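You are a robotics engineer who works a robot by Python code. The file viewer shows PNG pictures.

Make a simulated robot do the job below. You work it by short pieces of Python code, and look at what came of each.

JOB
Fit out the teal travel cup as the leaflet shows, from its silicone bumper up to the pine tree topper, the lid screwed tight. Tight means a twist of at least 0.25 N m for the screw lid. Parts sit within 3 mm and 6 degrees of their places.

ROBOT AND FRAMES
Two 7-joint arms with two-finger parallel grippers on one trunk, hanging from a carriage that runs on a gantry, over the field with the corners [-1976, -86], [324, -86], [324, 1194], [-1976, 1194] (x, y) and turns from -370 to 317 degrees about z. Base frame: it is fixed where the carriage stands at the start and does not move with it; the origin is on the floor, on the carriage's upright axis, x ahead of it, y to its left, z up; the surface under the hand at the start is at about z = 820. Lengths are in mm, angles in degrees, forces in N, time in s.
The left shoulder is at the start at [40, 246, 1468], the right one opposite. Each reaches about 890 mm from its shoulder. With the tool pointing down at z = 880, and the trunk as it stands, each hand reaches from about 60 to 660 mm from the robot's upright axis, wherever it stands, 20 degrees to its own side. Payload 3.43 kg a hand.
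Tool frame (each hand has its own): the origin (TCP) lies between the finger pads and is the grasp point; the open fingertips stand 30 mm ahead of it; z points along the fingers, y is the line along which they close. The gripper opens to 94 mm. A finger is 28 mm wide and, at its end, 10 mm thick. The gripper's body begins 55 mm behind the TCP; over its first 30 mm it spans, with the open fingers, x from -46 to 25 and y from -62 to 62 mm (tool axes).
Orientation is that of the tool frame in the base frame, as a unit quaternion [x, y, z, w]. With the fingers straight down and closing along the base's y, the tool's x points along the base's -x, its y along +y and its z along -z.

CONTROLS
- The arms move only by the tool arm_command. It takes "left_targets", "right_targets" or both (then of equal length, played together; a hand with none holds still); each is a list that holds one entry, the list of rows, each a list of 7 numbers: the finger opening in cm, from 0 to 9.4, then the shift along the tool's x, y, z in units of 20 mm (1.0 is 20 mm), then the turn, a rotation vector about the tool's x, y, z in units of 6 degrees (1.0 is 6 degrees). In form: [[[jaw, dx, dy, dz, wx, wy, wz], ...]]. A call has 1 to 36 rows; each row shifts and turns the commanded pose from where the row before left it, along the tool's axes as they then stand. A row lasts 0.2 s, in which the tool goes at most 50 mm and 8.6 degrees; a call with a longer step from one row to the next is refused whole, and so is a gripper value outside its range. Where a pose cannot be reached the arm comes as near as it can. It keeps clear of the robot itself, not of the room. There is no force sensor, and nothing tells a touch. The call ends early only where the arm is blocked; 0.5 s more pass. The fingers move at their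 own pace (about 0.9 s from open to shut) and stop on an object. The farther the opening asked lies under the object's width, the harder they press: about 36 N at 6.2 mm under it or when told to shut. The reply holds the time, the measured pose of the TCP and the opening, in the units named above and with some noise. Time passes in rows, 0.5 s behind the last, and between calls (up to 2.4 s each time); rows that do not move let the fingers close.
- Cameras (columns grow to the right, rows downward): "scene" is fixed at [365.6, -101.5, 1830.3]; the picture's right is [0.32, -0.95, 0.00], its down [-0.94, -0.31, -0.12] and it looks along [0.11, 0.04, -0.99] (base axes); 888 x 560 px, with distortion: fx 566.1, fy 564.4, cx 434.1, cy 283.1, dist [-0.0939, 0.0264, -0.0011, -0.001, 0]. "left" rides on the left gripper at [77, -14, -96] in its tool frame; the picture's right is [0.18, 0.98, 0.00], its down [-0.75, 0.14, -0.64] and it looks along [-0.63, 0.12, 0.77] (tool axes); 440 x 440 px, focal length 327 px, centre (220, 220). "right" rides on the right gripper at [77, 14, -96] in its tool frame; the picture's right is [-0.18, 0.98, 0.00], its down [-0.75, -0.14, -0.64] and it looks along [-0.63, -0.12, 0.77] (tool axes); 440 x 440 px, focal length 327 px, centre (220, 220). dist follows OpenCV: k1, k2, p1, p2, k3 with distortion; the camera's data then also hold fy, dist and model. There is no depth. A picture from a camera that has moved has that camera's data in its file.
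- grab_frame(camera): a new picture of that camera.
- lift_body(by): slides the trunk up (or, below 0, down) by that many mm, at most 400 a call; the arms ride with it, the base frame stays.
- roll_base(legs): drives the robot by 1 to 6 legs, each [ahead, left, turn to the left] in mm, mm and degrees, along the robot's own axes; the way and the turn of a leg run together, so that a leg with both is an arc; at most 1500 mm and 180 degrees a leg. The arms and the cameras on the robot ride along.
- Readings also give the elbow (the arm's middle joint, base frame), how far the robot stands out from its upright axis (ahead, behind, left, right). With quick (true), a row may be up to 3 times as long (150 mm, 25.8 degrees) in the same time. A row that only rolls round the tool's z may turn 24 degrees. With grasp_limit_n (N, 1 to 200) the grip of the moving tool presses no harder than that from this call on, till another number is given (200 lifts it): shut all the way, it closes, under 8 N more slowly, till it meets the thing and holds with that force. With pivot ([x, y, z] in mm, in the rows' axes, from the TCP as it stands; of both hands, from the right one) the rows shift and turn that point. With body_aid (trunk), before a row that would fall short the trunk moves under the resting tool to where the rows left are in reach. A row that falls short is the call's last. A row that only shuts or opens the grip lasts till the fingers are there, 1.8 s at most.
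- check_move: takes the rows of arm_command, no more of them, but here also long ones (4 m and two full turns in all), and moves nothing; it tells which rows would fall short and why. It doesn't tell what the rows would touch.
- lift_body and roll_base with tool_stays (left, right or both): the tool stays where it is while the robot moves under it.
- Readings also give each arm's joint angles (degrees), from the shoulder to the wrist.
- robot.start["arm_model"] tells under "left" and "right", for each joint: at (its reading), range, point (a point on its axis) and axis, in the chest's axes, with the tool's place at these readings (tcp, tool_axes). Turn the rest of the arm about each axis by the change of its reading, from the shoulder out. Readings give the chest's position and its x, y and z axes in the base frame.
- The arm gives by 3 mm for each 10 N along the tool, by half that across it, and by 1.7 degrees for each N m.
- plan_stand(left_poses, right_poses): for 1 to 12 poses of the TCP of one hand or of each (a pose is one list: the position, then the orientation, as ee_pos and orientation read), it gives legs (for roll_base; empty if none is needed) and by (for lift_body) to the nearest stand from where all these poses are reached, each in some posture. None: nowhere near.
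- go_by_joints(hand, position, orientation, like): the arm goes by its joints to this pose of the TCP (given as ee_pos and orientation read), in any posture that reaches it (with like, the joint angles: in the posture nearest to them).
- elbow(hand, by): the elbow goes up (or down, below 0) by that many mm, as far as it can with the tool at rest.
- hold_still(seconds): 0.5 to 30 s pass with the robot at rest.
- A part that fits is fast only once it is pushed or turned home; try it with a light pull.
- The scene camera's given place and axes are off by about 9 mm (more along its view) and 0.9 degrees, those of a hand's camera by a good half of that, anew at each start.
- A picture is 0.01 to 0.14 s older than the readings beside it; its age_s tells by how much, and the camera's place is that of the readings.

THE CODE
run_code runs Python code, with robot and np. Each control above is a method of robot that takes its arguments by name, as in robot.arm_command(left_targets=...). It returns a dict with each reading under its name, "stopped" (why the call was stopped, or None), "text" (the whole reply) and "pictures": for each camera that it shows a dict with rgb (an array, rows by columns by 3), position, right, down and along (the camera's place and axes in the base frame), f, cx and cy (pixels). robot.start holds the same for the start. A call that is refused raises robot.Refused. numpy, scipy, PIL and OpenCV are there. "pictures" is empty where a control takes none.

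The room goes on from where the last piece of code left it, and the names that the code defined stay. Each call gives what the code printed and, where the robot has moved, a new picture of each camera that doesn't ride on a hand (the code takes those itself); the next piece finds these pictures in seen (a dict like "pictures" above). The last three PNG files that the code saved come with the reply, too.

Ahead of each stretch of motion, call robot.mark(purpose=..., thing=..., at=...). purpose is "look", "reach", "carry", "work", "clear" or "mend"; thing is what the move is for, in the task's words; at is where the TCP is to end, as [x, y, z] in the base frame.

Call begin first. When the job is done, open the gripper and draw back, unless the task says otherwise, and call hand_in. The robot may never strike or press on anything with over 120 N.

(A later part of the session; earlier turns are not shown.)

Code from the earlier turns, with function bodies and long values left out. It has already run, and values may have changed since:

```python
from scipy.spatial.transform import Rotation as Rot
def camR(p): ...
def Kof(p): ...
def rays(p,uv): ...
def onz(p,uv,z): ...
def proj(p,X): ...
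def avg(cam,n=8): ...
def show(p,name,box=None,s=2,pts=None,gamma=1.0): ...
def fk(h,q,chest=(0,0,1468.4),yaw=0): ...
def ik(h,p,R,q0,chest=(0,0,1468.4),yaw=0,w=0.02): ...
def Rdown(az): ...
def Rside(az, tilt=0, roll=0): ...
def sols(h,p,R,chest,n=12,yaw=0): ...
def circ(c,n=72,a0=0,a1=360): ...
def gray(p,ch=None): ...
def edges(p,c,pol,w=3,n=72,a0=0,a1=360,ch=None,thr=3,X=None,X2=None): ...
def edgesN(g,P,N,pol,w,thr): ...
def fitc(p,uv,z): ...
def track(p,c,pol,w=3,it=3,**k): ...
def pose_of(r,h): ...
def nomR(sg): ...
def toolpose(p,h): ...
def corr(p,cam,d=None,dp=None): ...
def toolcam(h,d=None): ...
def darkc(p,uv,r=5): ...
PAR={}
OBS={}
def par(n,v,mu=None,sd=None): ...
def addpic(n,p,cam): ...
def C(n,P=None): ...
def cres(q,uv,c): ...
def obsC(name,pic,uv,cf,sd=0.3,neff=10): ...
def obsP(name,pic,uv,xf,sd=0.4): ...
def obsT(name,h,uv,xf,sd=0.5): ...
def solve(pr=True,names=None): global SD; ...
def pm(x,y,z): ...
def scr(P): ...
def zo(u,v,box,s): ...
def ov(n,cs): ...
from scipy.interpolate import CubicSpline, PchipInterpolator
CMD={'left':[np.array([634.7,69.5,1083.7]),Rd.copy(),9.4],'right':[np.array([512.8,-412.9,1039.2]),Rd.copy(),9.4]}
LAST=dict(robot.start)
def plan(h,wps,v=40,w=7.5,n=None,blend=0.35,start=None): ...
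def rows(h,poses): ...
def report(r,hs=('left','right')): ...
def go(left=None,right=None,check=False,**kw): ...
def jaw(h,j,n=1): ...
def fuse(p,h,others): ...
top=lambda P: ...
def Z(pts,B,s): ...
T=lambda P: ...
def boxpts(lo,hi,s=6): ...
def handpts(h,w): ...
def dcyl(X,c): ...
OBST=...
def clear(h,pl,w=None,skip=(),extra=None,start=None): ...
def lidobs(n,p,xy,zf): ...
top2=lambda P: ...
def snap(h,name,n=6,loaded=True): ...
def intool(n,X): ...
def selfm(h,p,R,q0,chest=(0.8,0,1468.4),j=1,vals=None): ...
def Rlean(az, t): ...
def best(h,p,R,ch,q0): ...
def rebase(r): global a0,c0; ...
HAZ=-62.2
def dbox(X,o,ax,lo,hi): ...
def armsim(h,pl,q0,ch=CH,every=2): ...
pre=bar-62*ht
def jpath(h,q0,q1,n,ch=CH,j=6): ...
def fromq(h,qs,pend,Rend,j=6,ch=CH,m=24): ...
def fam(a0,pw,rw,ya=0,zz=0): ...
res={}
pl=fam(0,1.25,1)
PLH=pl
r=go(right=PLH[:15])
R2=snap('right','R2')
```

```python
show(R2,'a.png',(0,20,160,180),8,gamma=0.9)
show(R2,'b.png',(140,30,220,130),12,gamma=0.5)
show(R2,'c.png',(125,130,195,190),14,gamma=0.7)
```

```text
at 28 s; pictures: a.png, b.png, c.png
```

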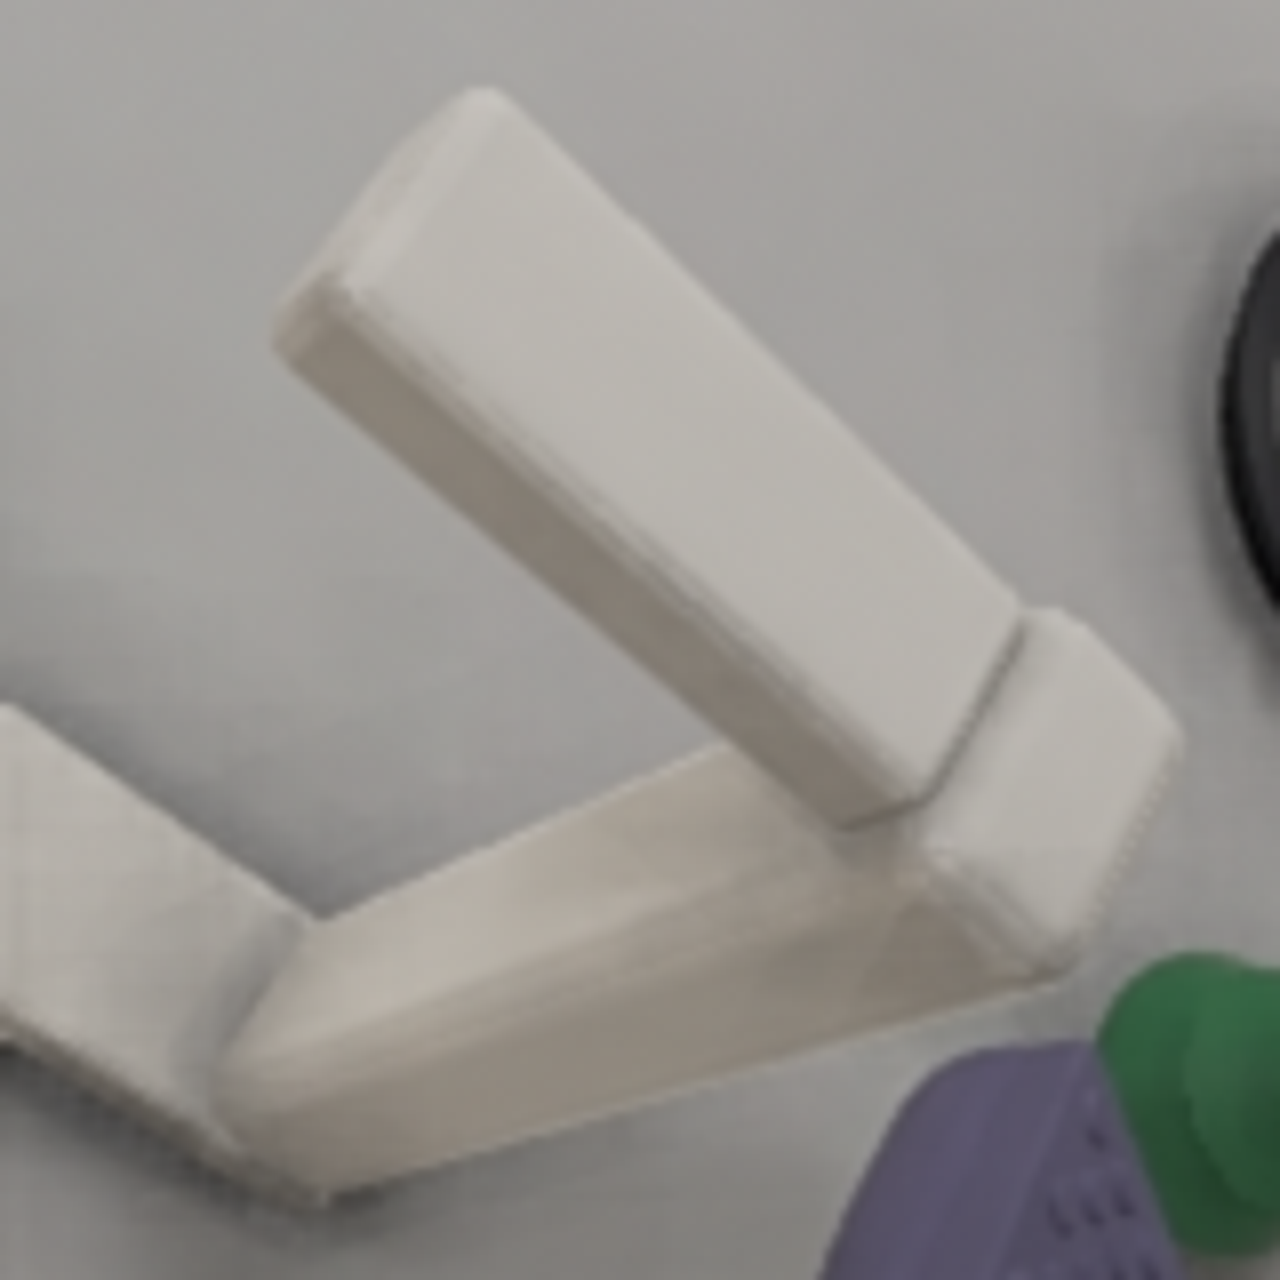

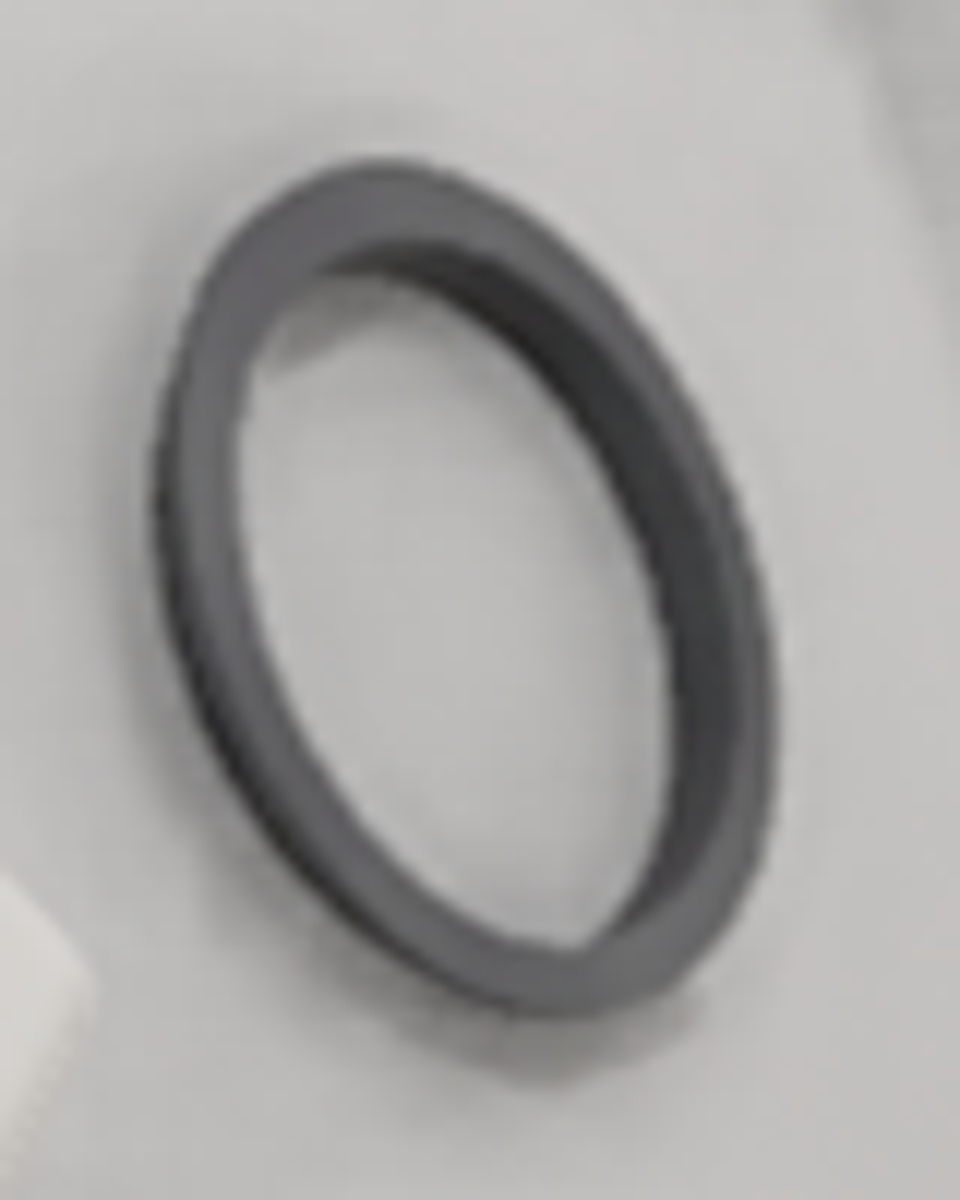

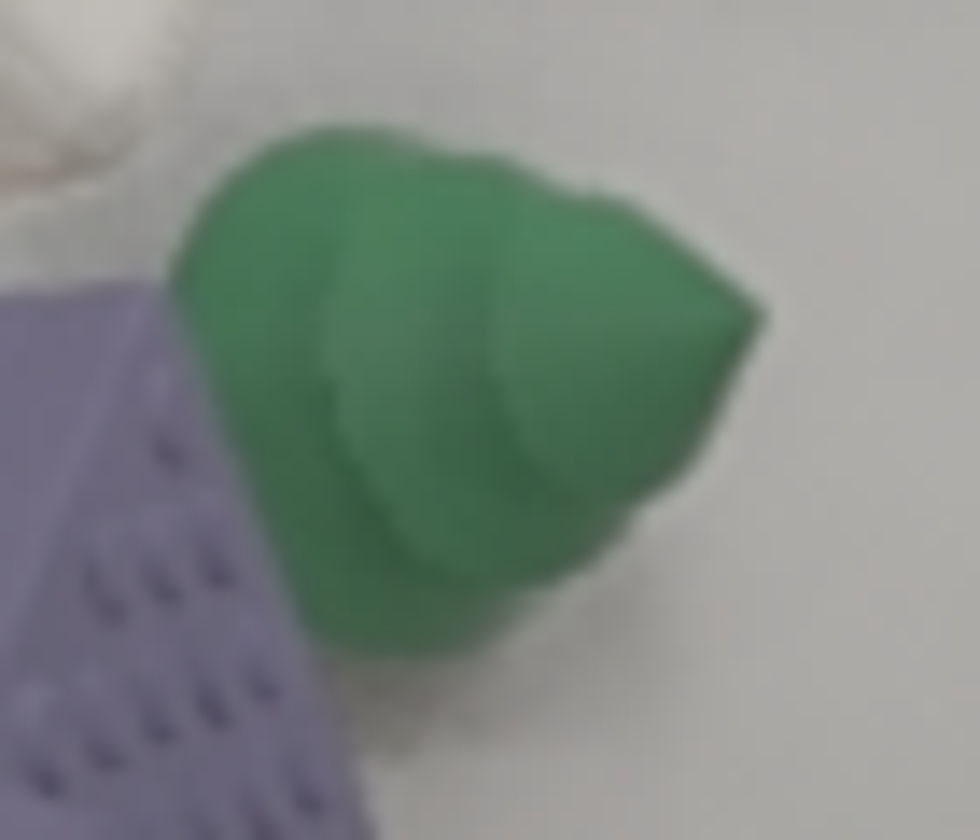

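```python
par('hd',[-62.2,88,77.5,10,102,40,8,102],sd=[3,5,5,2,20,5,2,20])
def hp(P,r,t,z):
    a=np.radians(P['hd'][0]); u=np.array([np.cos(a),np.sin(a)]); v=np.array([-u[1],u[0]]); return [*(P['ring0']+r*u+t*v),T(P)+z]
def hc(P):
    a,ro,ri,w,H,rs,ws,Hs=P['hd']; return np.array([hp(P,ro,w,H),hp(P,ro,-w,H),hp(P,ri,w,H),hp(P,ri,-w,H),hp(P,rs,ws,Hs),hp(P,rs,-ws,Hs)])
obsP('R2h','R2',Z([(1183,735),(1068,958),(1045,603),(925,845),(490,88),(345,290)],(0,20),8),hc,1.2)
obsP('S0h','S0',Z([(968,324),(985,448),(915,328),(925,455),(683,390),(690,482)],(460,290),10),hc,0.7)
obsP('S0hn','S0',Z([(598,382),(612,502)],(460,290),10),lambda P:np.array([hp(P,40,10.7,5),hp(P,40,-10.7,5)]),0.5)
B=(140,30)
obsC('R2go','R2',Z([(178,440),(200,300),(280,195),(385,157),(520,205),(650,345),(745,530),(780,720),(750,900),(660,995),(560,1018),(400,945),(260,770)],B,12),lambda P:[*P['gas0'],T(P)+P['gas'][0],P['gas'][2]],0.5)
obsC('R2gi','R2',Z([(236,450),(270,315),(400,238),(520,275),(640,400),(715,560),(740,720),(690,890),(570,952),(440,910),(320,770),(255,600)],B,12),lambda P:[*P['gas0'],T(P)+P['gas'][0],P['gas'][1]],0.5)
obsC('R2gb','R2',Z([(380,272),(500,340),(600,470),(660,620),(668,780),(630,905)],B,12),lambda P:[*P['gas0'],T(P),P['gas'][1]],0.5)
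OBS.pop('S0go2',None)
B=(125,130)
obsP('R2tt','R2',zo(768,315,B,14),lambda P:[*P['tree0'],T(P)+P['tree'][2]],0.6)
obsC('R2t','R2',Z([(175,270),(220,185),(290,135),(355,124),(330,645),(410,658),(490,635)],B,14),lambda P:[*P['tree0'],T(P)+P['tree'][0],P['tree'][1]],0.5)
par('tiers',[22,13.5,32,10],sd=5)
obsC('R2t2','R2',Z([(322,340),(345,215),(400,160),(470,152),(350,470),(420,560),(500,588),(580,570)],B,14),lambda P:[*P['tree0'],T(P)+P['tiers'][0],P['tiers'][1]],0.7)
obsC('R2t3','R2',Z([(488,330),(510,230),(580,190),(520,440),(600,500),(680,475)],B,14),lambda P:[*P['tree0'],T(P)+P['tiers'][2],P['tiers'][3]],0.7)
obsP('R2C','R2',zo(689,259,(0,0),2.5),lambda P:P['Cc'],0.6)
solve(names=['scene','right','table','hd','ring0','ring','gas0','gas','tree0','tree','tiers','dp_R2','cup2'])
P=PAR; a,ro,ri,w,H,rs,ws,Hs=P['hd']
ln=lambda A,B_:proj(C('R2'),np.linspace(A,B_,25))
show(R2,'a.png',(0,20,160,180),7,[proj(C('R2'),hc(P)),ln(hp(P,ro,-w,0),hp(P,ro,-w,H)),ln(hp(P,ri,w,0),hp(P,ri,w,H)),ln(hp(P,ri,-w,0),hp(P,ri,-w,H)),ln(hp(P,rs,-ws,Hs-8),hp(P,ri,-ws,Hs-8))])
```

```text
scene [-6.27 -1.61 -2.62 -1.14 -0.27 -0.41] +- [1.58 1.88 1.05 0.11 0.09 0.06]
right [ 2.61  1.3   5.19 -0.44  0.04 -0.42] +- [0.23 0.48 0.6  0.09 0.08 0.07]
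table [819.41] +- [0.77]
hd [-61.92  86.17  75.55   9.31 113.43  38.56   7.3  114.28] +- [0.41 0.68 0.61 0.31 1.2  0.47 0.35 1.07]
ring0 [ 401.55 -197.  ] +- [0.4 0.4]
ring [ 4.42 35.08 41.4 ] +- [1.2  0.15 0.15]
gas0 [ 601.72 -263.8 ] +- [0.54 0.34]
gas [ 7.75 28.17 33.92] +- [0.37 0.12 0.14]
tree0 [ 520.29 -312.14] +- [0.47 0.32]
tree [12.25 16.81 47.49] +- [0.67 0.08 0.92]
tiers [23.22 13.56 33.67  9.31] +- [0.8  0.28 0.78 0.31]
dp_R2 [-0.06 -0.24  0.05 -0.01 -0.01 -0.02] +- [0.33 0.34 0.33 0.05 0.05 0.05]
cup2 [424.11 -22.74] +- [0.42 0.3 ]
{'L0ci': 4.1, 'L0co': 3.2, 'S0ci': 9.7, 'R0gi': 14.2, 'R0gb': 4.9, 'S0gi1': 3.7, 'R0t': 4.4, 'R0tt': 4.2, 'L2co': 4.6, 'L2sh': 14.5, 'S1ci': 4.1, 'S1bot': 5.6, 'S1A': 10.9, 'L1B': 4.2, 'S0bo': 4.1, 'S0bi': 6.1, 'L4g': 7.4, 'L4h': 10.1, 'L4l': 5.4, 'L4lb': 4.2, 'S0ri': 5.0, 'S0ro': 6.0, 'L4ro': 5.5, 'L4ri': 4.6, 'L4bb': 10.6, 'L4bo': 12.9, 'L4f': 5.4, 'L8g': 8.9, 'L7l': 4.6, 'S8ci': 9.2, 'L9g': 4.3, 'L9l': 3.5, 'R1go': 3.3, 'S0h': 7.3, 'S0hn': 5.5, 'R2gi': 4.0}
at 28 s; pictures: a.png
```

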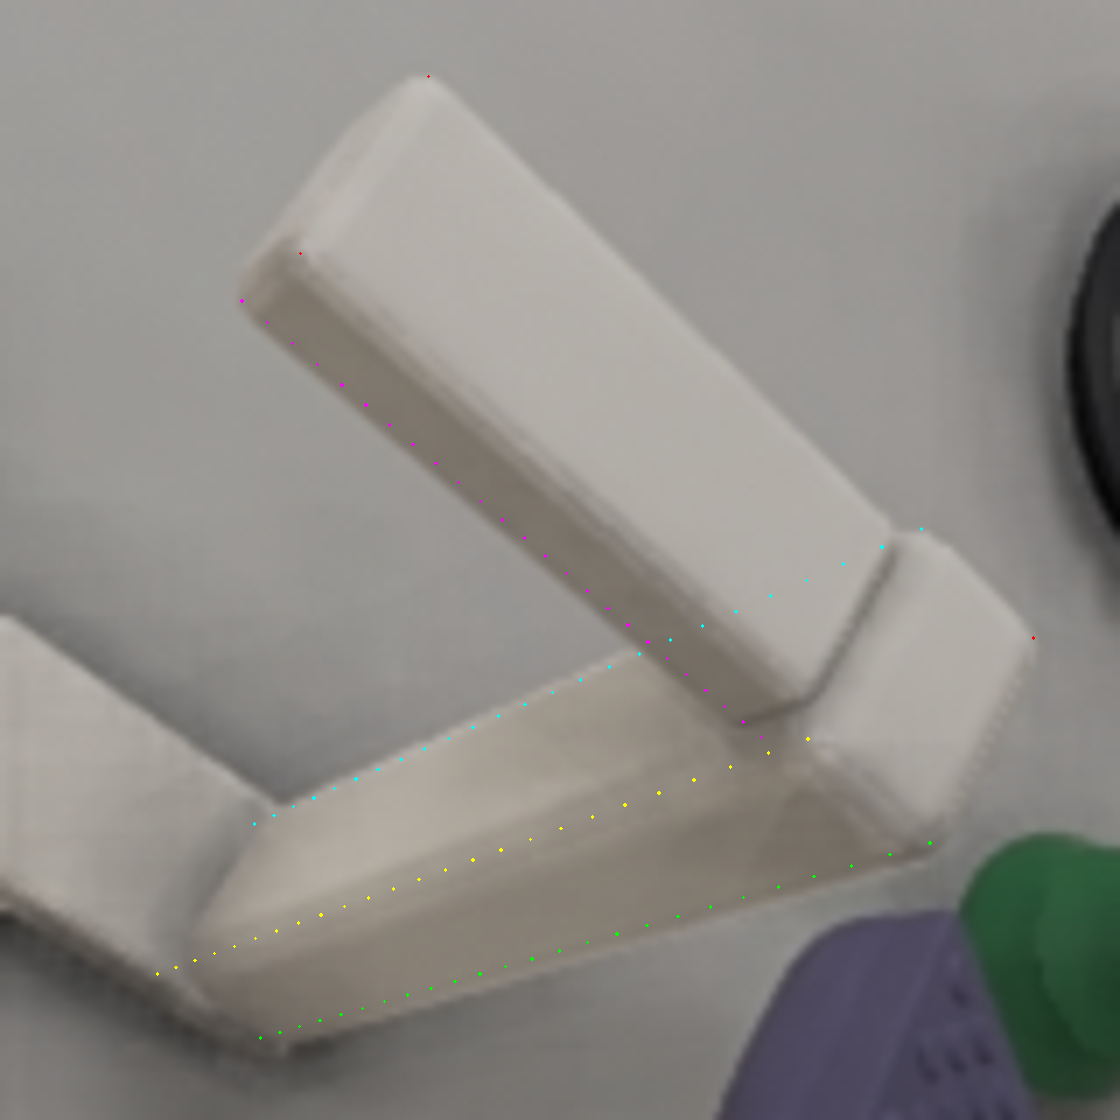

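```python
q=C('L7'); o=q['position']
for v,rr_ in [(125,37),(177,37),(177,35),(258,33.5),(338,33.5),(368,32.5),(390,31.6)]:
    d=rays(q,[zo(625,v,(90,150),5)])[0]; ts=np.linspace(50,150,2000); X=o+ts[:,None]*d; k=np.argmax(np.hypot(X[:,0]-PAR['cup2'][0],X[:,1]-PAR['cup2'][1])<rr_); print(v,rr_,X[k].round(1))
HAZ=PAR['hd'][0]; hu=np.array([np.cos(np.radians(HAZ)),np.sin(np.radians(HAZ)),0]); ht=np.array([-hu[1],hu[0],0]); HA=np.c_[hu,ht,[0,0,1]]; HO=np.r_[PAR['ring0'],819.4]
OBST['handle']=lambda X:np.minimum.reduce([dbox(X,HO,HA,(75,-10.5,0),(87,10.5,115)),dbox(X,HO,HA,(38,-10,104),(87,10,115)),dbox(X,HO,HA,(38,-11,0),(87,11,8)),dcyl(X,(*HO[:2],42,819,825))])
CMD['right'][0]=CMD['right'][0]+[-0.1,1.2,0.3]
G=HO+81*hu+[0,0,66.5]; Rg=Rside(HAZ+90,0)
W=[(PLH[i][0]+[4,2,0],PLH[i][1],5) for i in (17,20)]+[(G-53*ht+[0,0,12],PLH[23][1],5),(G-35*ht+[0,0,2],Rg,5),(G,Rg,5)]
pl=plan('right',W,v=22,w=8.2); clear('right',pl,w=55); rr=go(right=pl,check=True); armsim('right',pl,LAST['right_joint angles'],every=3)
```

```text
125 37 [ 387.7  -29.3 1012.3]
177 37 [ 387.7  -29.2 1017.1]
177 35 [ 389.7  -28.9 1014.2]
258 33.5 [ 391.1  -28.6 1019.3]
338 33.5 [ 391.1  -28.6 1025.6]
368 32.5 [ 392.1  -28.4 1026.7]
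390 31.6 [ 393.   -28.2 1027.2]
{('fing', 'tree'): (28.3, 12), ('fing', 'handle'): (14.5, 8), ('body', 'table'): (19.9, 12), ('body', 'handle'): (22.0, 12), ('wrist', 'table'): (17.9, 12)}
13 every row is in reach
0 [ 409. -304.  985.] [ 0.86  0.24 -0.46] [-24.   8.  29. 102. -44. -10. 122.] elb [ -71. -241. 1153.] wr [ 246. -348. 1073.] 0.0
3 [ 394. -299.  962.] [ 0.9   0.32 -0.29] [-22.   6.  32.  90. -51.   6. 133.] elb [ -62. -230. 1148.] wr [ 223. -355. 1013.] 0.0
6 [ 389. -297.  933.] [ 0.91  0.4  -0.13] [-17.  10.  33.  72. -59.  21. 144.] elb [ -29. -249. 1143.] wr [ 210. -379.  956.] 0.0
9 [ 397. -291.  895.] [ 0.89  0.46 -0.01] [ -5.  19.  20.  43. -66.  40. 150.] elb [  43. -297. 1150.] wr [ 225. -377.  895.] 0.0
12 [ 440. -268.  886.] [0.88 0.47 0.  ] [  6.  20.  13.  30. -65.  44. 148.] elb [ 101. -297. 1156.] wr [ 276. -360.  889.] 0.0
at 28 s; pictures: scene
```

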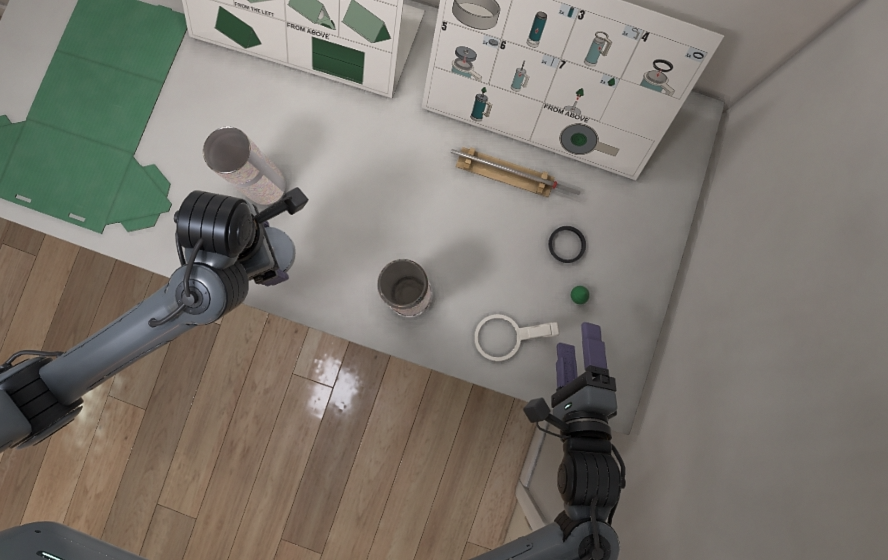

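```python
r=go(right=pl); print(r['stands out'])
R3=snap('right','R3'); S11=avg('scene',6); addpic('S11',S11,'scene')
P=PAR; a,ro,ri,w,H,rs,ws,Hs=P['hd']
ln=lambda A,B_:proj(C('R3'),np.linspace(A,B_,25))
show(R3,'a.png',None,2.5,[proj(C('R3'),hc(P)),ln(hp(P,ro,-w,0),hp(P,ro,-w,H)),ln(hp(P,ri,-w,0),hp(P,ri,-w,H))]+ov('R3',[[*P['ring0'],T(P)+4.4,35.08],[*P['tree0'],T(P)+12.2,16.8],[*P['gas0'],T(P)+7.8,33.9]]))
show(S11,'b.png',(460,280,600,400),8)
print(intool('R3',G))
```

```text
right p [ 439.6 -271.3  886.9] err [-0.07 -2.83  1.  ] rot err [-0.35  0.08  0.23] w 50.1 q [6.8, 20.0, 15.0, 27.7, -67.9, 41.6, 145.1] elb [106.2, -301.3, 1157.6]
t 31.3 stopped None chest [-0.1, 68.7, 1467.0]
[493.0, 94.0, 365.0, 540.0]
R3 tcp [ 439.64 -271.91  886.75] minus cmd [-0.03 -3.45  0.85]
[-0.83 -3.03  1.66]
at 31 s; pictures: scene, a.png, b.png
```

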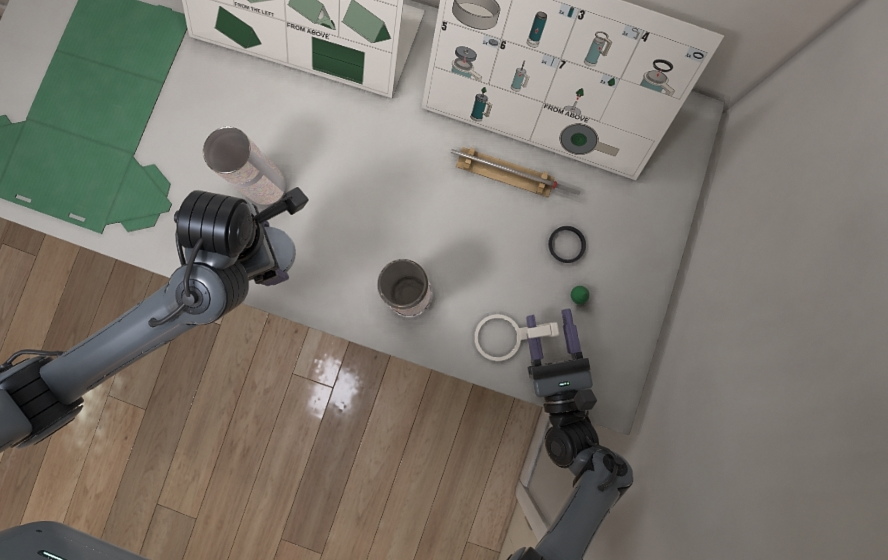

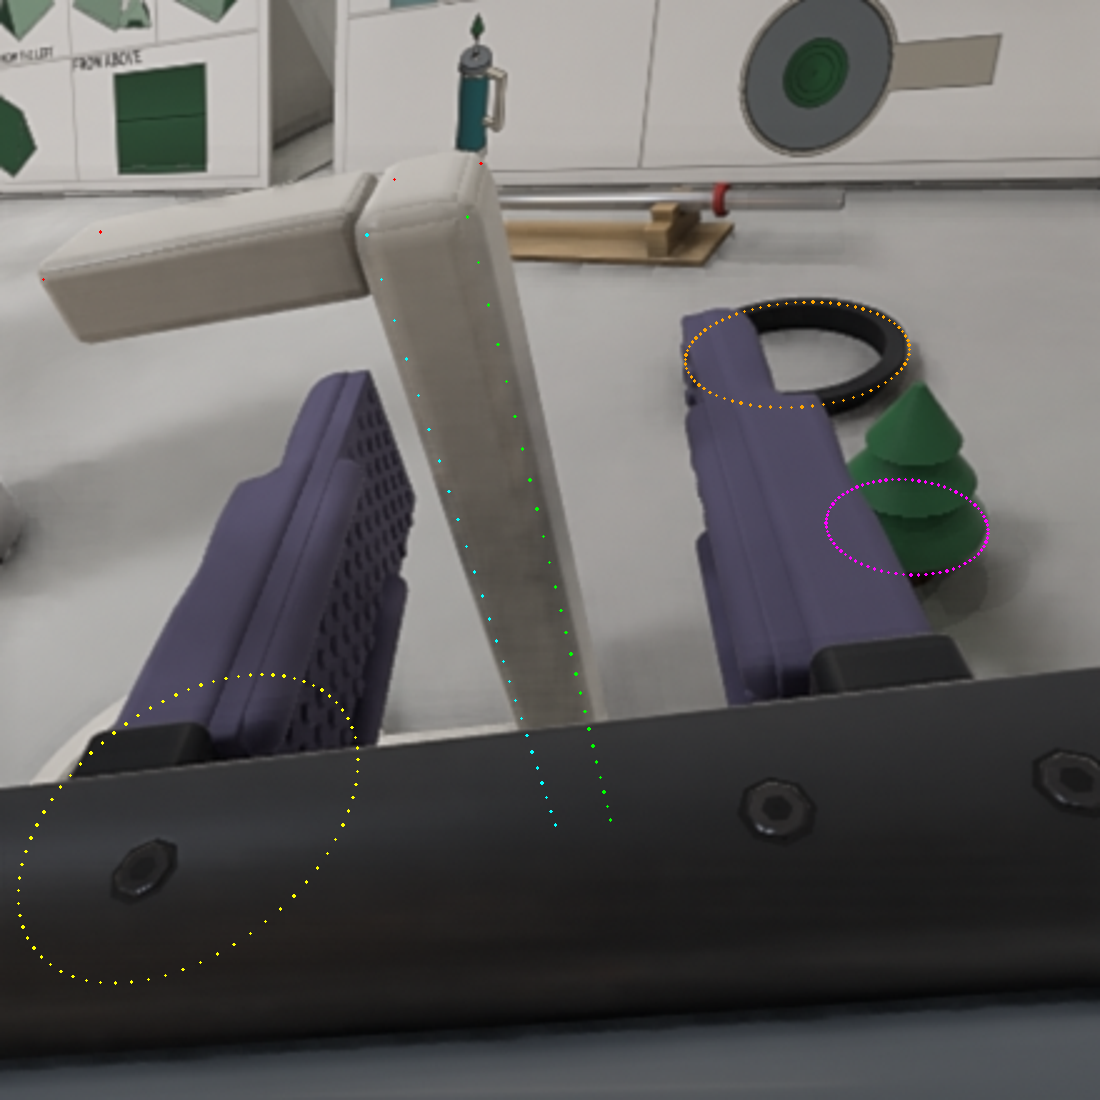

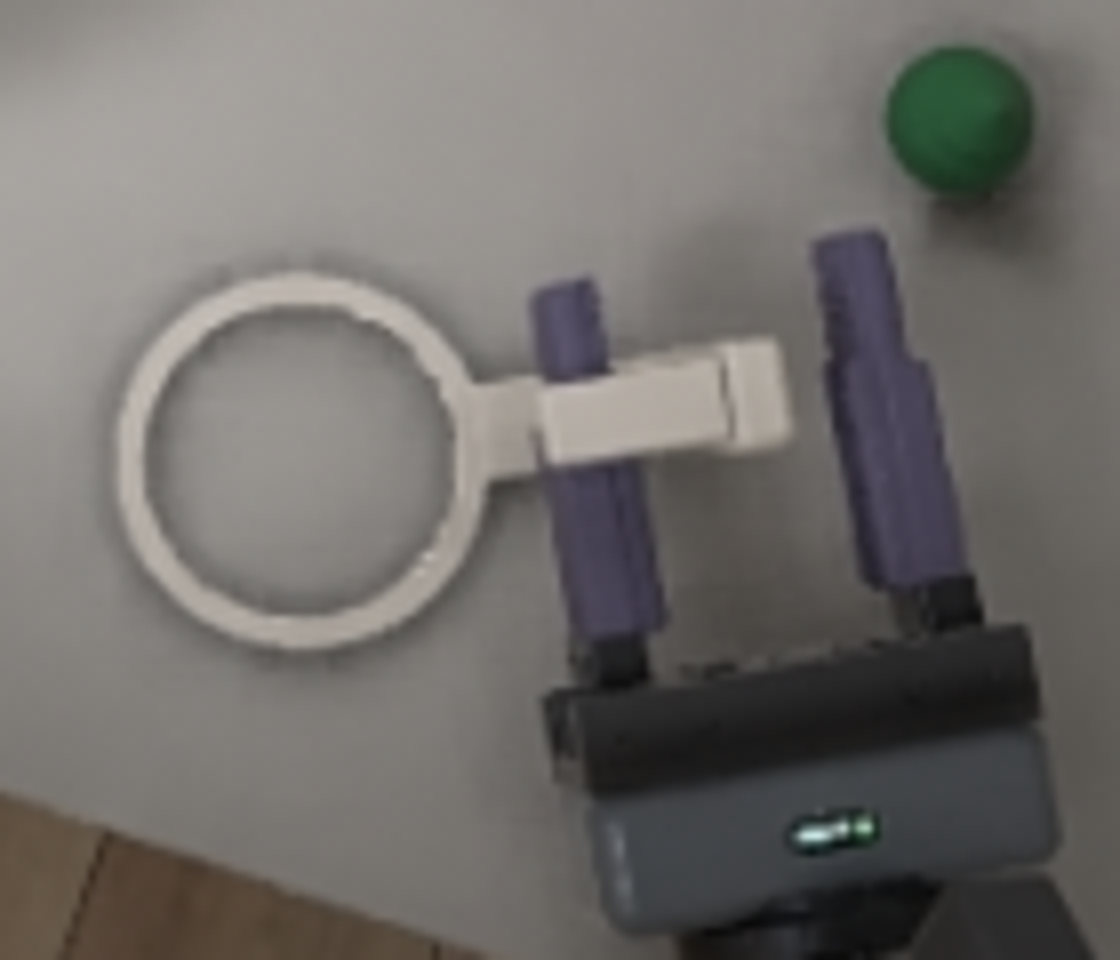

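```python
CMD['right'][0]=R3['tcp'].copy()
Rn=Rot.from_rotvec(np.radians([0.35,-0.08,-0.23])).as_matrix()@Rg
pl=[(G+[0,0,0.3],Rn,5.0),(G+[0,0,0.3],Rn,0.0)]
r=go(right=pl)
R4=snap('right','R4'); S12=avg('scene',6); addpic('S12',S12,'scene')
q=C('S12'); c,e,rr=track(q,np.r_[PAR['ring0'],T(PAR)+4.4,35.08],1,2); print(c,rr,PAR['ring0'])
c2,e2,rr=track(q,np.r_[PAR['ring0'],T(PAR)+4.4,41.4],-1,2); print(c2,rr)
RINGT=intool('R4',[*(c[:2]+c2[:2])/2,T(PAR)]); RINGN=R4['Rt'].T@np.array([0,0,-1.]); print(RINGT,RINGN)
show(R4,'a.png',None,2)
```

```text
right p [ 438.4 -268.1  885.8] err [-1.27  0.37 -0.4 ] rot err [-0.23 -0.06  0.38] w 17.5 q [7.2, 19.9, 13.4, 26.8, -67.5, 43.3, 145.2] elb [110.0, -298.9, 1157.0]
t 32.4 stopped None chest [-0.1, 68.7, 1467.0]
R4 tcp [ 438.82 -268.34  884.72] minus cmd [-0.85  0.13 -1.48]
[ 401.11 -196.36  823.81   34.93] 0.1803737737142619 [ 401.55 -197.  ]
[ 401.06 -196.9   823.81   41.56] 0.17592612352791903
[-65.41 -80.95   0.83] [-1.  0. -0.]
at 32 s; pictures: scene, a.png
```

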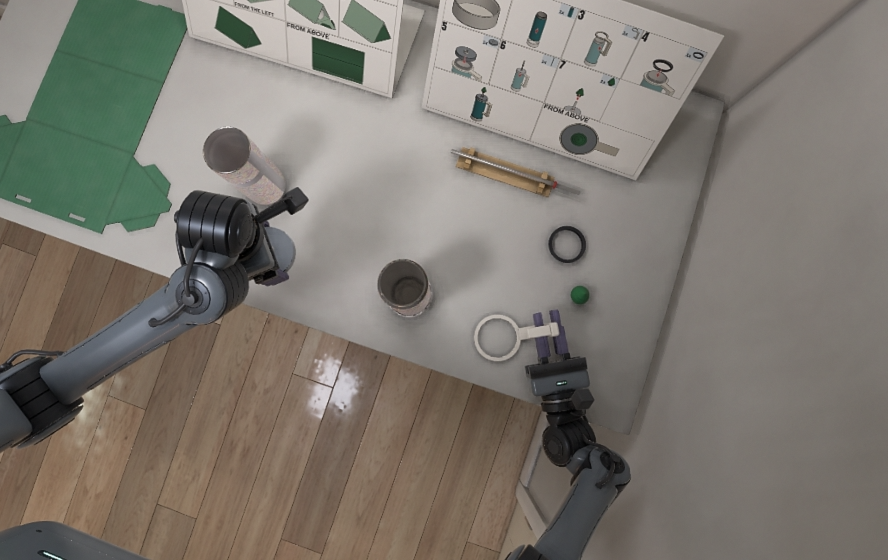

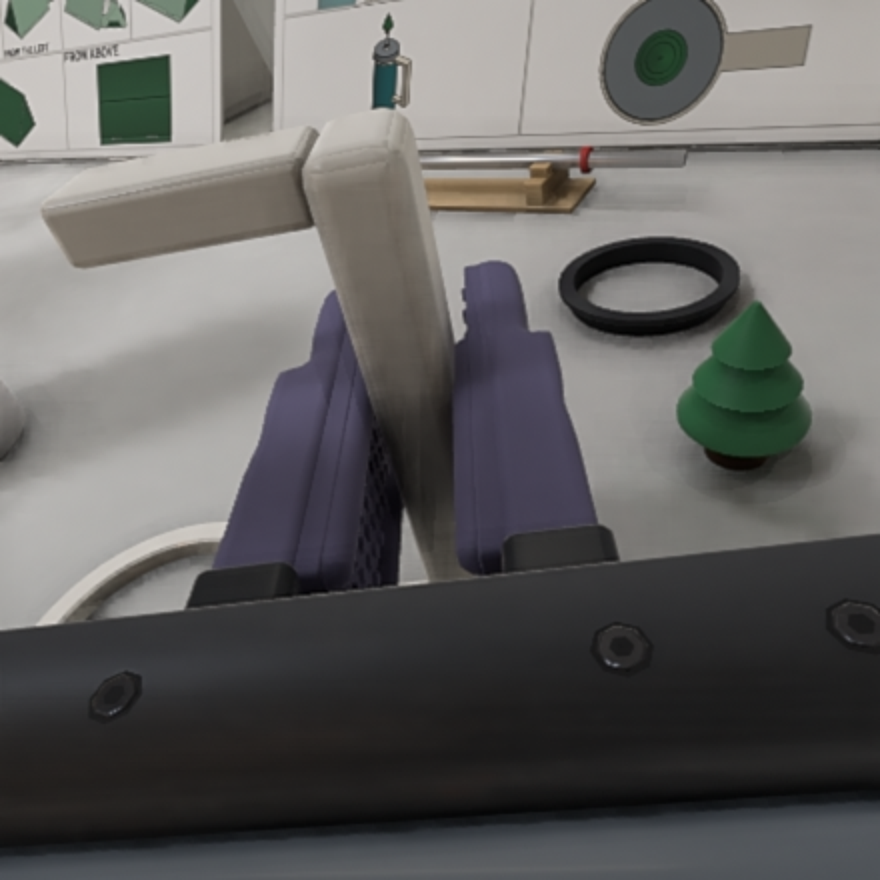

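```python
RINGT=np.array([-65.7,-81.0,0.8])
t_=np.radians(np.arange(0,360,10))
LOADH=np.vstack([np.c_[np.full(36,RINGT[0]+dx),RINGT[1]+rr*np.cos(t_),RINGT[2]+rr*np.sin(t_)] for dx in (0,4.5) for rr in (35,41.5)]+[boxpts((-65.7,-6,-10),(48.5,6,11)),boxpts((39,-43,-8),(48.5,0,9),4),boxpts((-65.7,-43,-10),(-58,0,11))])
OBST.pop('handle')
cx,cy=PAR['cup2']; OBST['cup']=lambda X:np.minimum.reduce([dcyl(X,(cx,cy,37,820,1013)),dcyl(X,(cx,cy,33.8,820,1027.2)),dcyl(X,(cx,cy,41,820,857))])
TH=72; Rp=Rside(TH,0,180); tz_=Rp[:,2]; out=Rp[:,1]
print(Rp, out)
Pp=np.array([cx,cy,1041.])-Rp@RINGT   # ring's top face 14 mm over the rim
p0=CMD['right'][0]
W=[(p0+[-2,6,45],Rside(28,0,360)),((425,-240,975),Rside(30,0,345)),((395,-205,990),Rside(38,0,300)),((360,-165,990),Rside(50,0,245)),((328,-125,982),Rside(64,0,195)),(Pp-70*tz_+14*out,Rp),(Pp-20*tz_+8*out,Rp),(Pp+5*out,Rp)]
pl=plan('right',W,v=30,w=8.2); clear('right',pl,w=17.5,extra=LOADH); rr=go(right=pl,check=True); armsim('right',pl,LAST['right_joint angles'],every=3); print(Pp)
```

```text
[[ 0.   -0.95  0.31]
 [-0.    0.31  0.95]
 [-1.   -0.    0.  ]] [-0.95  0.31 -0.  ]
{('fing', 'cup'): (23.3, 28), ('body', 'cup'): (23.7, 28), ('body', 'table'): (22.6, 0), ('wrist', 'table'): (20.5, 0), ('load', 'cup'): (6.0, 28), ('load', 'table'): (3.6, 0)}
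29 every row is in reach
0 [ 439. -267.  896.] [0.88 0.47 0.  ] [  2.  17.  19.  37. -66.  38. 149.] elb [  83. -288. 1150.] wr [ 268. -351.  893.] 0.0
3 [ 426. -242.  971.] [0.87 0.5  0.  ] [-12.   8.  28.  74. -62.  23. 153.] elb [  -5. -239. 1137.] wr [ 265. -333.  971.] 0.0
6 [ 410. -223.  982.] [0.83 0.56 0.01] [-18.  13.  19.  80. -55.  29. 136.] elb [ -31. -264. 1147.] wr [ 249. -324.  976.] 0.0
9 [ 395. -205.  990.] [0.79 0.62 0.  ] [-22.  19.  12.  85. -48.  31. 118.] elb [ -49. -291. 1161.] wr [ 241. -324.  987.] 0.0
12 [ 380. -188.  990.] [0.73 0.68 0.03] [-23.  25.   3.  86. -42.  38.  98.] elb [ -49. -323. 1175.] wr [ 237. -313.  982.] 0.0
15 [ 365. -171.  990.] [0.66 0.75 0.01] [-23.  33.  -6.  88. -33.  41.  81.] elb [ -44. -358. 1193.] wr [ 240. -316.  987.] 0.0
18 [ 350. -153.  988.] [0.59 0.81 0.02] [ -6.  54. -54.  89.  19.  46.  87.] elb [  35. -436. 1249.] wr [ 239. -305.  982.] 0.0
21 [ 336. -135.  984.] [0.49 0.87 0.02] [ -0.  55. -61.  88.  18.  48.  63.] elb [  54. -439. 1253.] wr [ 249. -302.  981.] 0.0
24 [318. -86. 978.] [0.36 0.93 0.  ] [  1.  52. -60.  90.   2.  48.  32.] elb [  61. -427. 1239.] wr [ 247. -259.  977.] 0.0
27 [338.  -6. 975.] [ 0.31  0.95 -0.  ] [  4.  42. -56.  88. -12.  41.  18.] elb [  75. -382. 1200.] wr [ 279. -186.  977.] 0.0
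28 [342.   3. 975.] [ 0.31  0.95 -0.  ] [  4.  40. -55.  87. -13.  40.  18.] elb [  78. -376. 1196.] wr [ 283. -175.  975.] 0.0
[346.83   1.53 975.3 ]
at 32 s; pictures: scene
```

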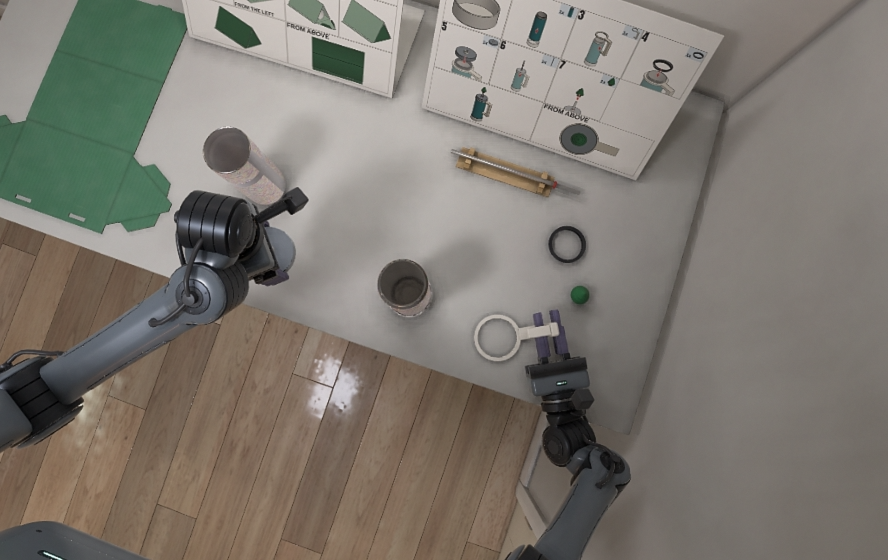

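```python
TH=60; Rp=Rside(TH,0,180); tz_=Rp[:,2]; out=Rp[:,1]
Pp=np.array([cx,cy,1041.])-Rp@RINGT
W=[(p0+[-2,6,45],Rside(28,0,360)),((420,-232,975),Rside(28,0,345)),((375,-190,990),Rside(30,0,300)),((335,-150,990),Rside(33,0,245)),((308,-105,982),Rside(40,0,195)),(Pp-65*tz_+14*out,Rside(52,0,180)),(Pp-20*tz_+9*out,Rp),(Pp+5*out,Rp)]
pl=plan('right',W,v=30,w=8.2); clear('right',pl,w=17.5,extra=LOADH); rr=go(right=pl,check=True); armsim('right',pl,LAST['right_joint angles'],every=3); print(Pp)
```

```text
{('fing', 'cup'): (23.3, 27), ('body', 'cup'): (23.7, 27), ('body', 'table'): (22.6, 0), ('wrist', 'table'): (20.6, 0), ('load', 'cup'): (6.0, 27), ('load', 'table'): (3.7, 0)}
28 every row is in reach
0 [ 439. -267.  896.] [0.88 0.47 0.  ] [  2.  17.  19.  37. -66.  38. 150.] elb [  82. -287. 1150.] wr [ 268. -351.  893.] 0.0
3 [ 421. -234.  972.] [0.88 0.47 0.  ] [-14.   5.  29.  77. -61.  22. 152.] elb [ -15. -223. 1136.] wr [ 254. -318.  971.] 0.0
6 [ 396. -210.  983.] [0.87 0.49 0.  ] [-22.   8.  21.  86. -51.  26. 134.] elb [ -57. -232. 1147.] wr [ 230. -303.  983.] 0.0
9 [ 373. -188.  990.] [0.86 0.5  0.  ] [-28.  11.  14.  92. -42.  28. 114.] elb [ -89. -247. 1162.] wr [ 209. -283.  989.] 0.0
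12 [ 355. -170.  990.] [0.85 0.52 0.01] [-32.  15.   8.  95. -35.  31.  93.] elb [-105. -265. 1174.] wr [ 191. -272.  989.] 0.0
15 [ 338. -153.  990.] [0.84 0.54 0.  ] [-17.  50. -52.  96.  38.  30. 105.] elb [ -10. -419. 1235.] wr [ 176. -260.  988.] 0.0
18 [ 324. -131.  987.] [0.81 0.59 0.01] [-13.  50. -59.  96.  41.  31.  81.] elb [   2. -419. 1233.] wr [ 172. -243.  986.] 0.0
21 [ 311. -110.  983.] [0.77 0.63 0.01] [-11.  50. -63.  96.  40.  31.  55.] elb [   9. -418. 1231.] wr [ 165. -232.  982.] 0.0
24 [309. -36. 976.] [0.62 0.78 0.  ] [ -4.  46. -67.  95.  26.  32.  29.] elb [  35. -400. 1212.] wr [ 188. -183.  975.] 0.0
27 [349.  20. 975.] [ 0.5   0.87 -0.  ] [  1.  39. -60.  90.   6.  32.  23.] elb [  62. -367. 1187.] wr [ 252. -148.  973.] 0.0
[353.56  17.06 975.3 ]
at 32 s; pictures: scene
```

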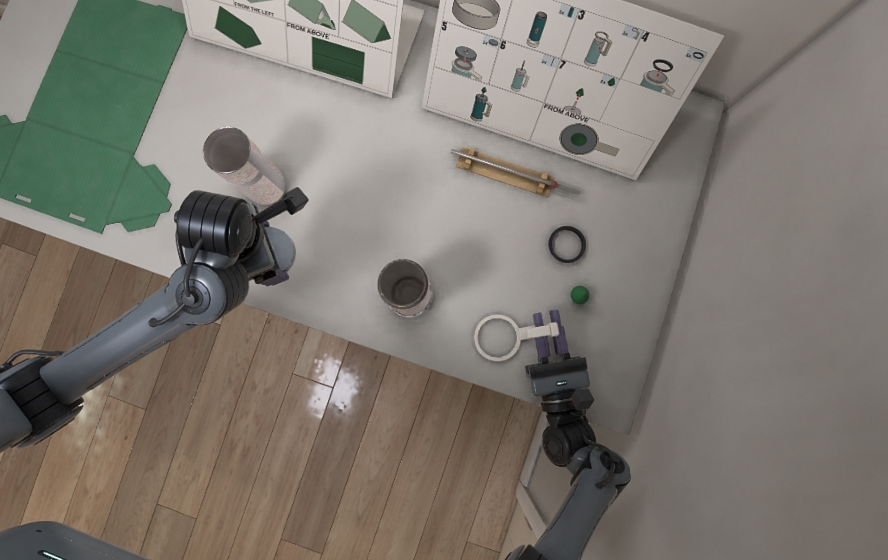

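```python
W[-1]=(Pp+8*out,Rp); W[-2]=(Pp-20*tz_+12*out,Rp); W[-3]=(Pp-65*tz_+17*out,Rside(52,0,180))
pl=plan('right',W,v=30,w=8.2)
robot.mark(purpose='carry',thing='handle',at=(Pp-[0,0,23]).round(1).tolist())
r=go(right=pl); print(r['stands out'])
R5=snap('right','R5'); S13=avg('scene',8); addpic('S13',S13,'scene')
rc=R5['tcp']+R5['Rt']@RINGT; print('ring',rc,'normal',R5['Rt']@[-1,0,0])
show(R5,'a.png',None,2.5,ov('R5',[[*rc[:2],rc[2]-4.4,41.4],[*rc[:2],rc[2]-4.4,35.1],[cx,cy,1012.3,37]]))
show(S13,'b.png',(335,235,465,365),8,ov('S13',[[*rc,41.4],[*rc,35.1],[cx,cy,1027,31.6]]))
```

```text
right p [344.8  22.9 973.5] err [-1.84  1.84 -1.8 ] rot err [-0.01  0.18  0.02] w 17.5 q [-16.6, 13.7, -11.8, 86.1, -48.9, 22.6, -10.5] elb [-25.4, -249.9, 1139.6]
t 38.5 stopped None chest [-0.1, 68.7, 1467.0]
[493.0, 100.0, 365.0, 387.0]
R5 tcp [345.22  22.39 972.8 ] minus cmd [-1.41  1.33 -2.5 ]
ring [ 415.95  -17.29 1038.38] normal [0. 0. 1.]
at 38 s; pictures: scene, a.png, b.png
```

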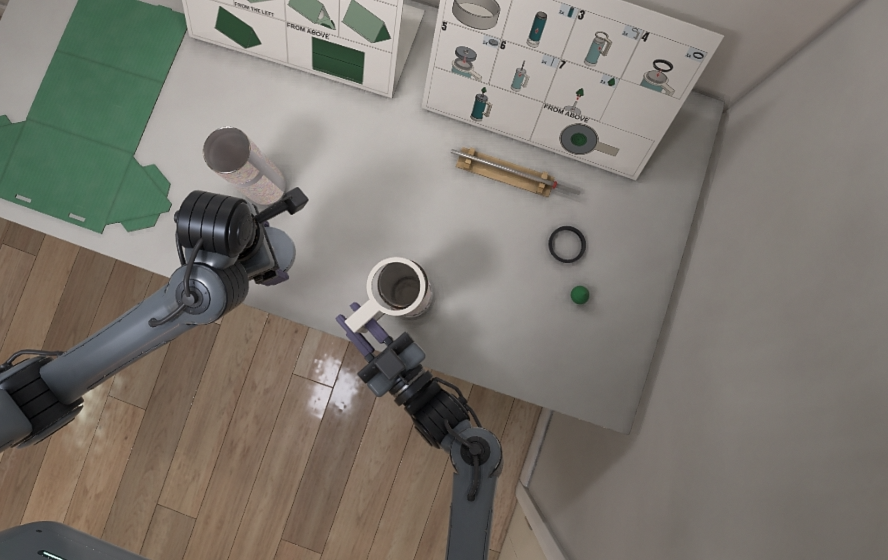

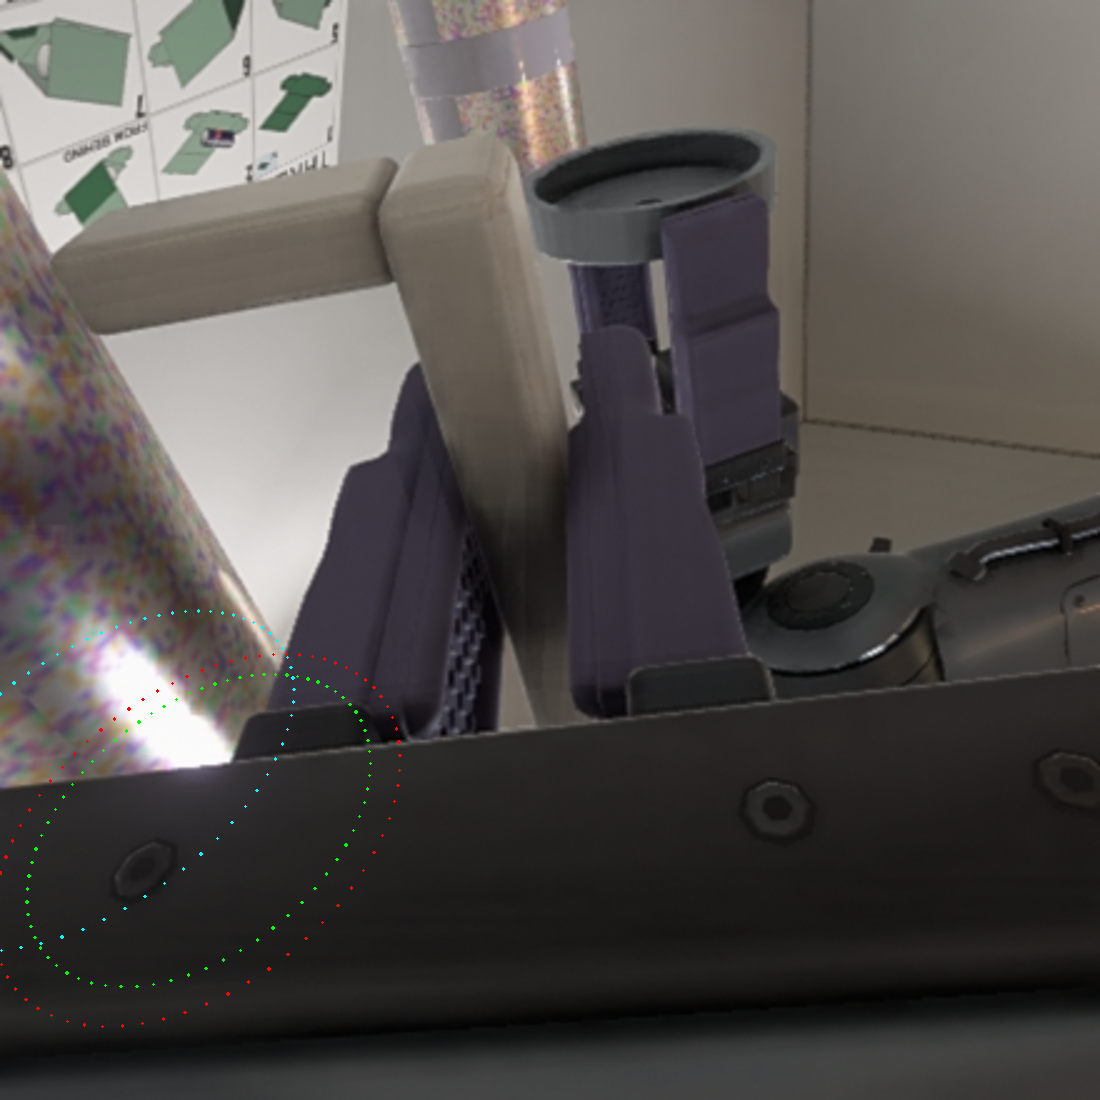

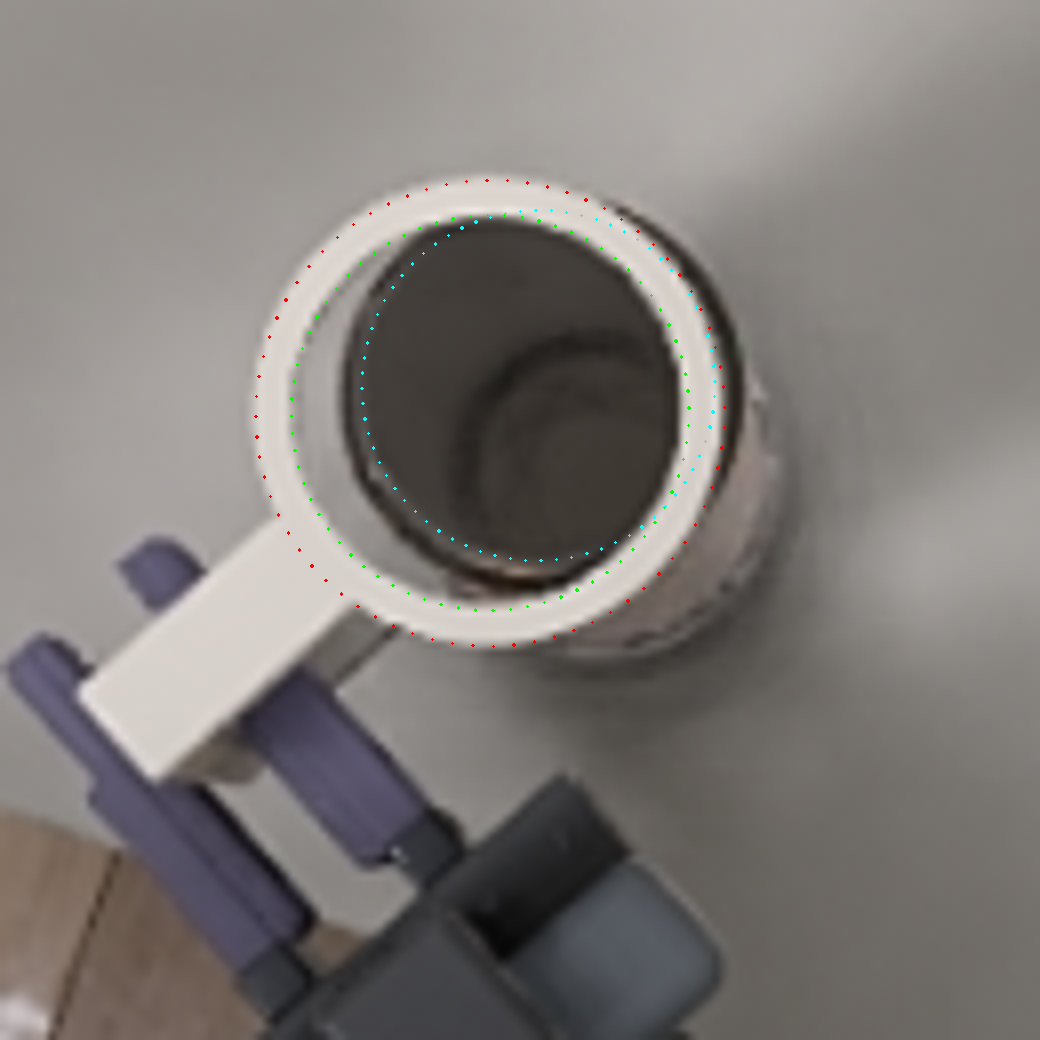

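```python
def ringpos(n,rc):
    q=C(n); c,e,rr=track(q,np.r_[rc,35.0],1,2); c2,e2,r2=track(q,np.r_[rc,41.5],-1,2,a0=175,a1=485); print(c,rr,c2,r2); return (c[:2]+c2[:2])/2
rp=ringpos('S13',rc)
for n in ['S8','S10','S11','S12']:
    q=C(n); c,e,rr=track(q,np.r_[cx,cy,1027,31.5],1,2,n=60,thr=2); c2,e2,r2=track(q,np.r_[cx,cy,1012.3,37],1,2,n=40,a0=150,a1=310,thr=2); print(n,c,rr,c2,r2)
q=C('S13'); c2,e2,r2=track(q,np.r_[cx,cy,1025,33.8],1,2,n=20,a0=100,a1=180,thr=2); print(c2,r2)
q=C('S12'); c2,e2,r2=track(q,np.r_[cx,cy,1025,33.8],1,2,n=40,a0=-10,a1=150,thr=2); print(c2,r2)
show(S12,'a.png',(370,245,450,330),12,ov('S12',[[cx,cy,1027,31.6],[cx,cy,1025.6,33.6],[cx,cy,1012.3,37]]),gamma=.7)
show(R5,'b.png',(200,40,320,140),9,gamma=.7)
```

```text
[ 416.23  -16.34 1038.38   34.49] 0.14310155453670603 [ 416.27  -16.73 1038.38   41.5 ] 0.13677177905529447
S8 [ 424.1   -22.47 1027.     31.52] 0.21156841480888744 [ 423.98  -22.83 1012.3    36.61] 0.015168479183806483
S10 [ 423.86  -22.63 1027.     31.35] 0.12000234419642553 [ 424.13  -22.44 1012.3    36.96] 0.0692535402306298
S11 [ 423.93  -22.57 1027.     31.36] 0.1428098178005648 [ 424.1   -22.51 1012.3    36.92] 0.12730518948774616
S12 [ 423.94  -22.57 1027.     31.35] 0.13937032445624808 [ 424.1   -22.53 1012.3    36.9 ] 0.11334328965777374
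[ 424.93  -26.55 1025.     39.56] 0.20414630362492758
[ 423.02  -24.13 1025.     36.64] 0.12844258208520642
at 38 s; pictures: a.png, b.png
```

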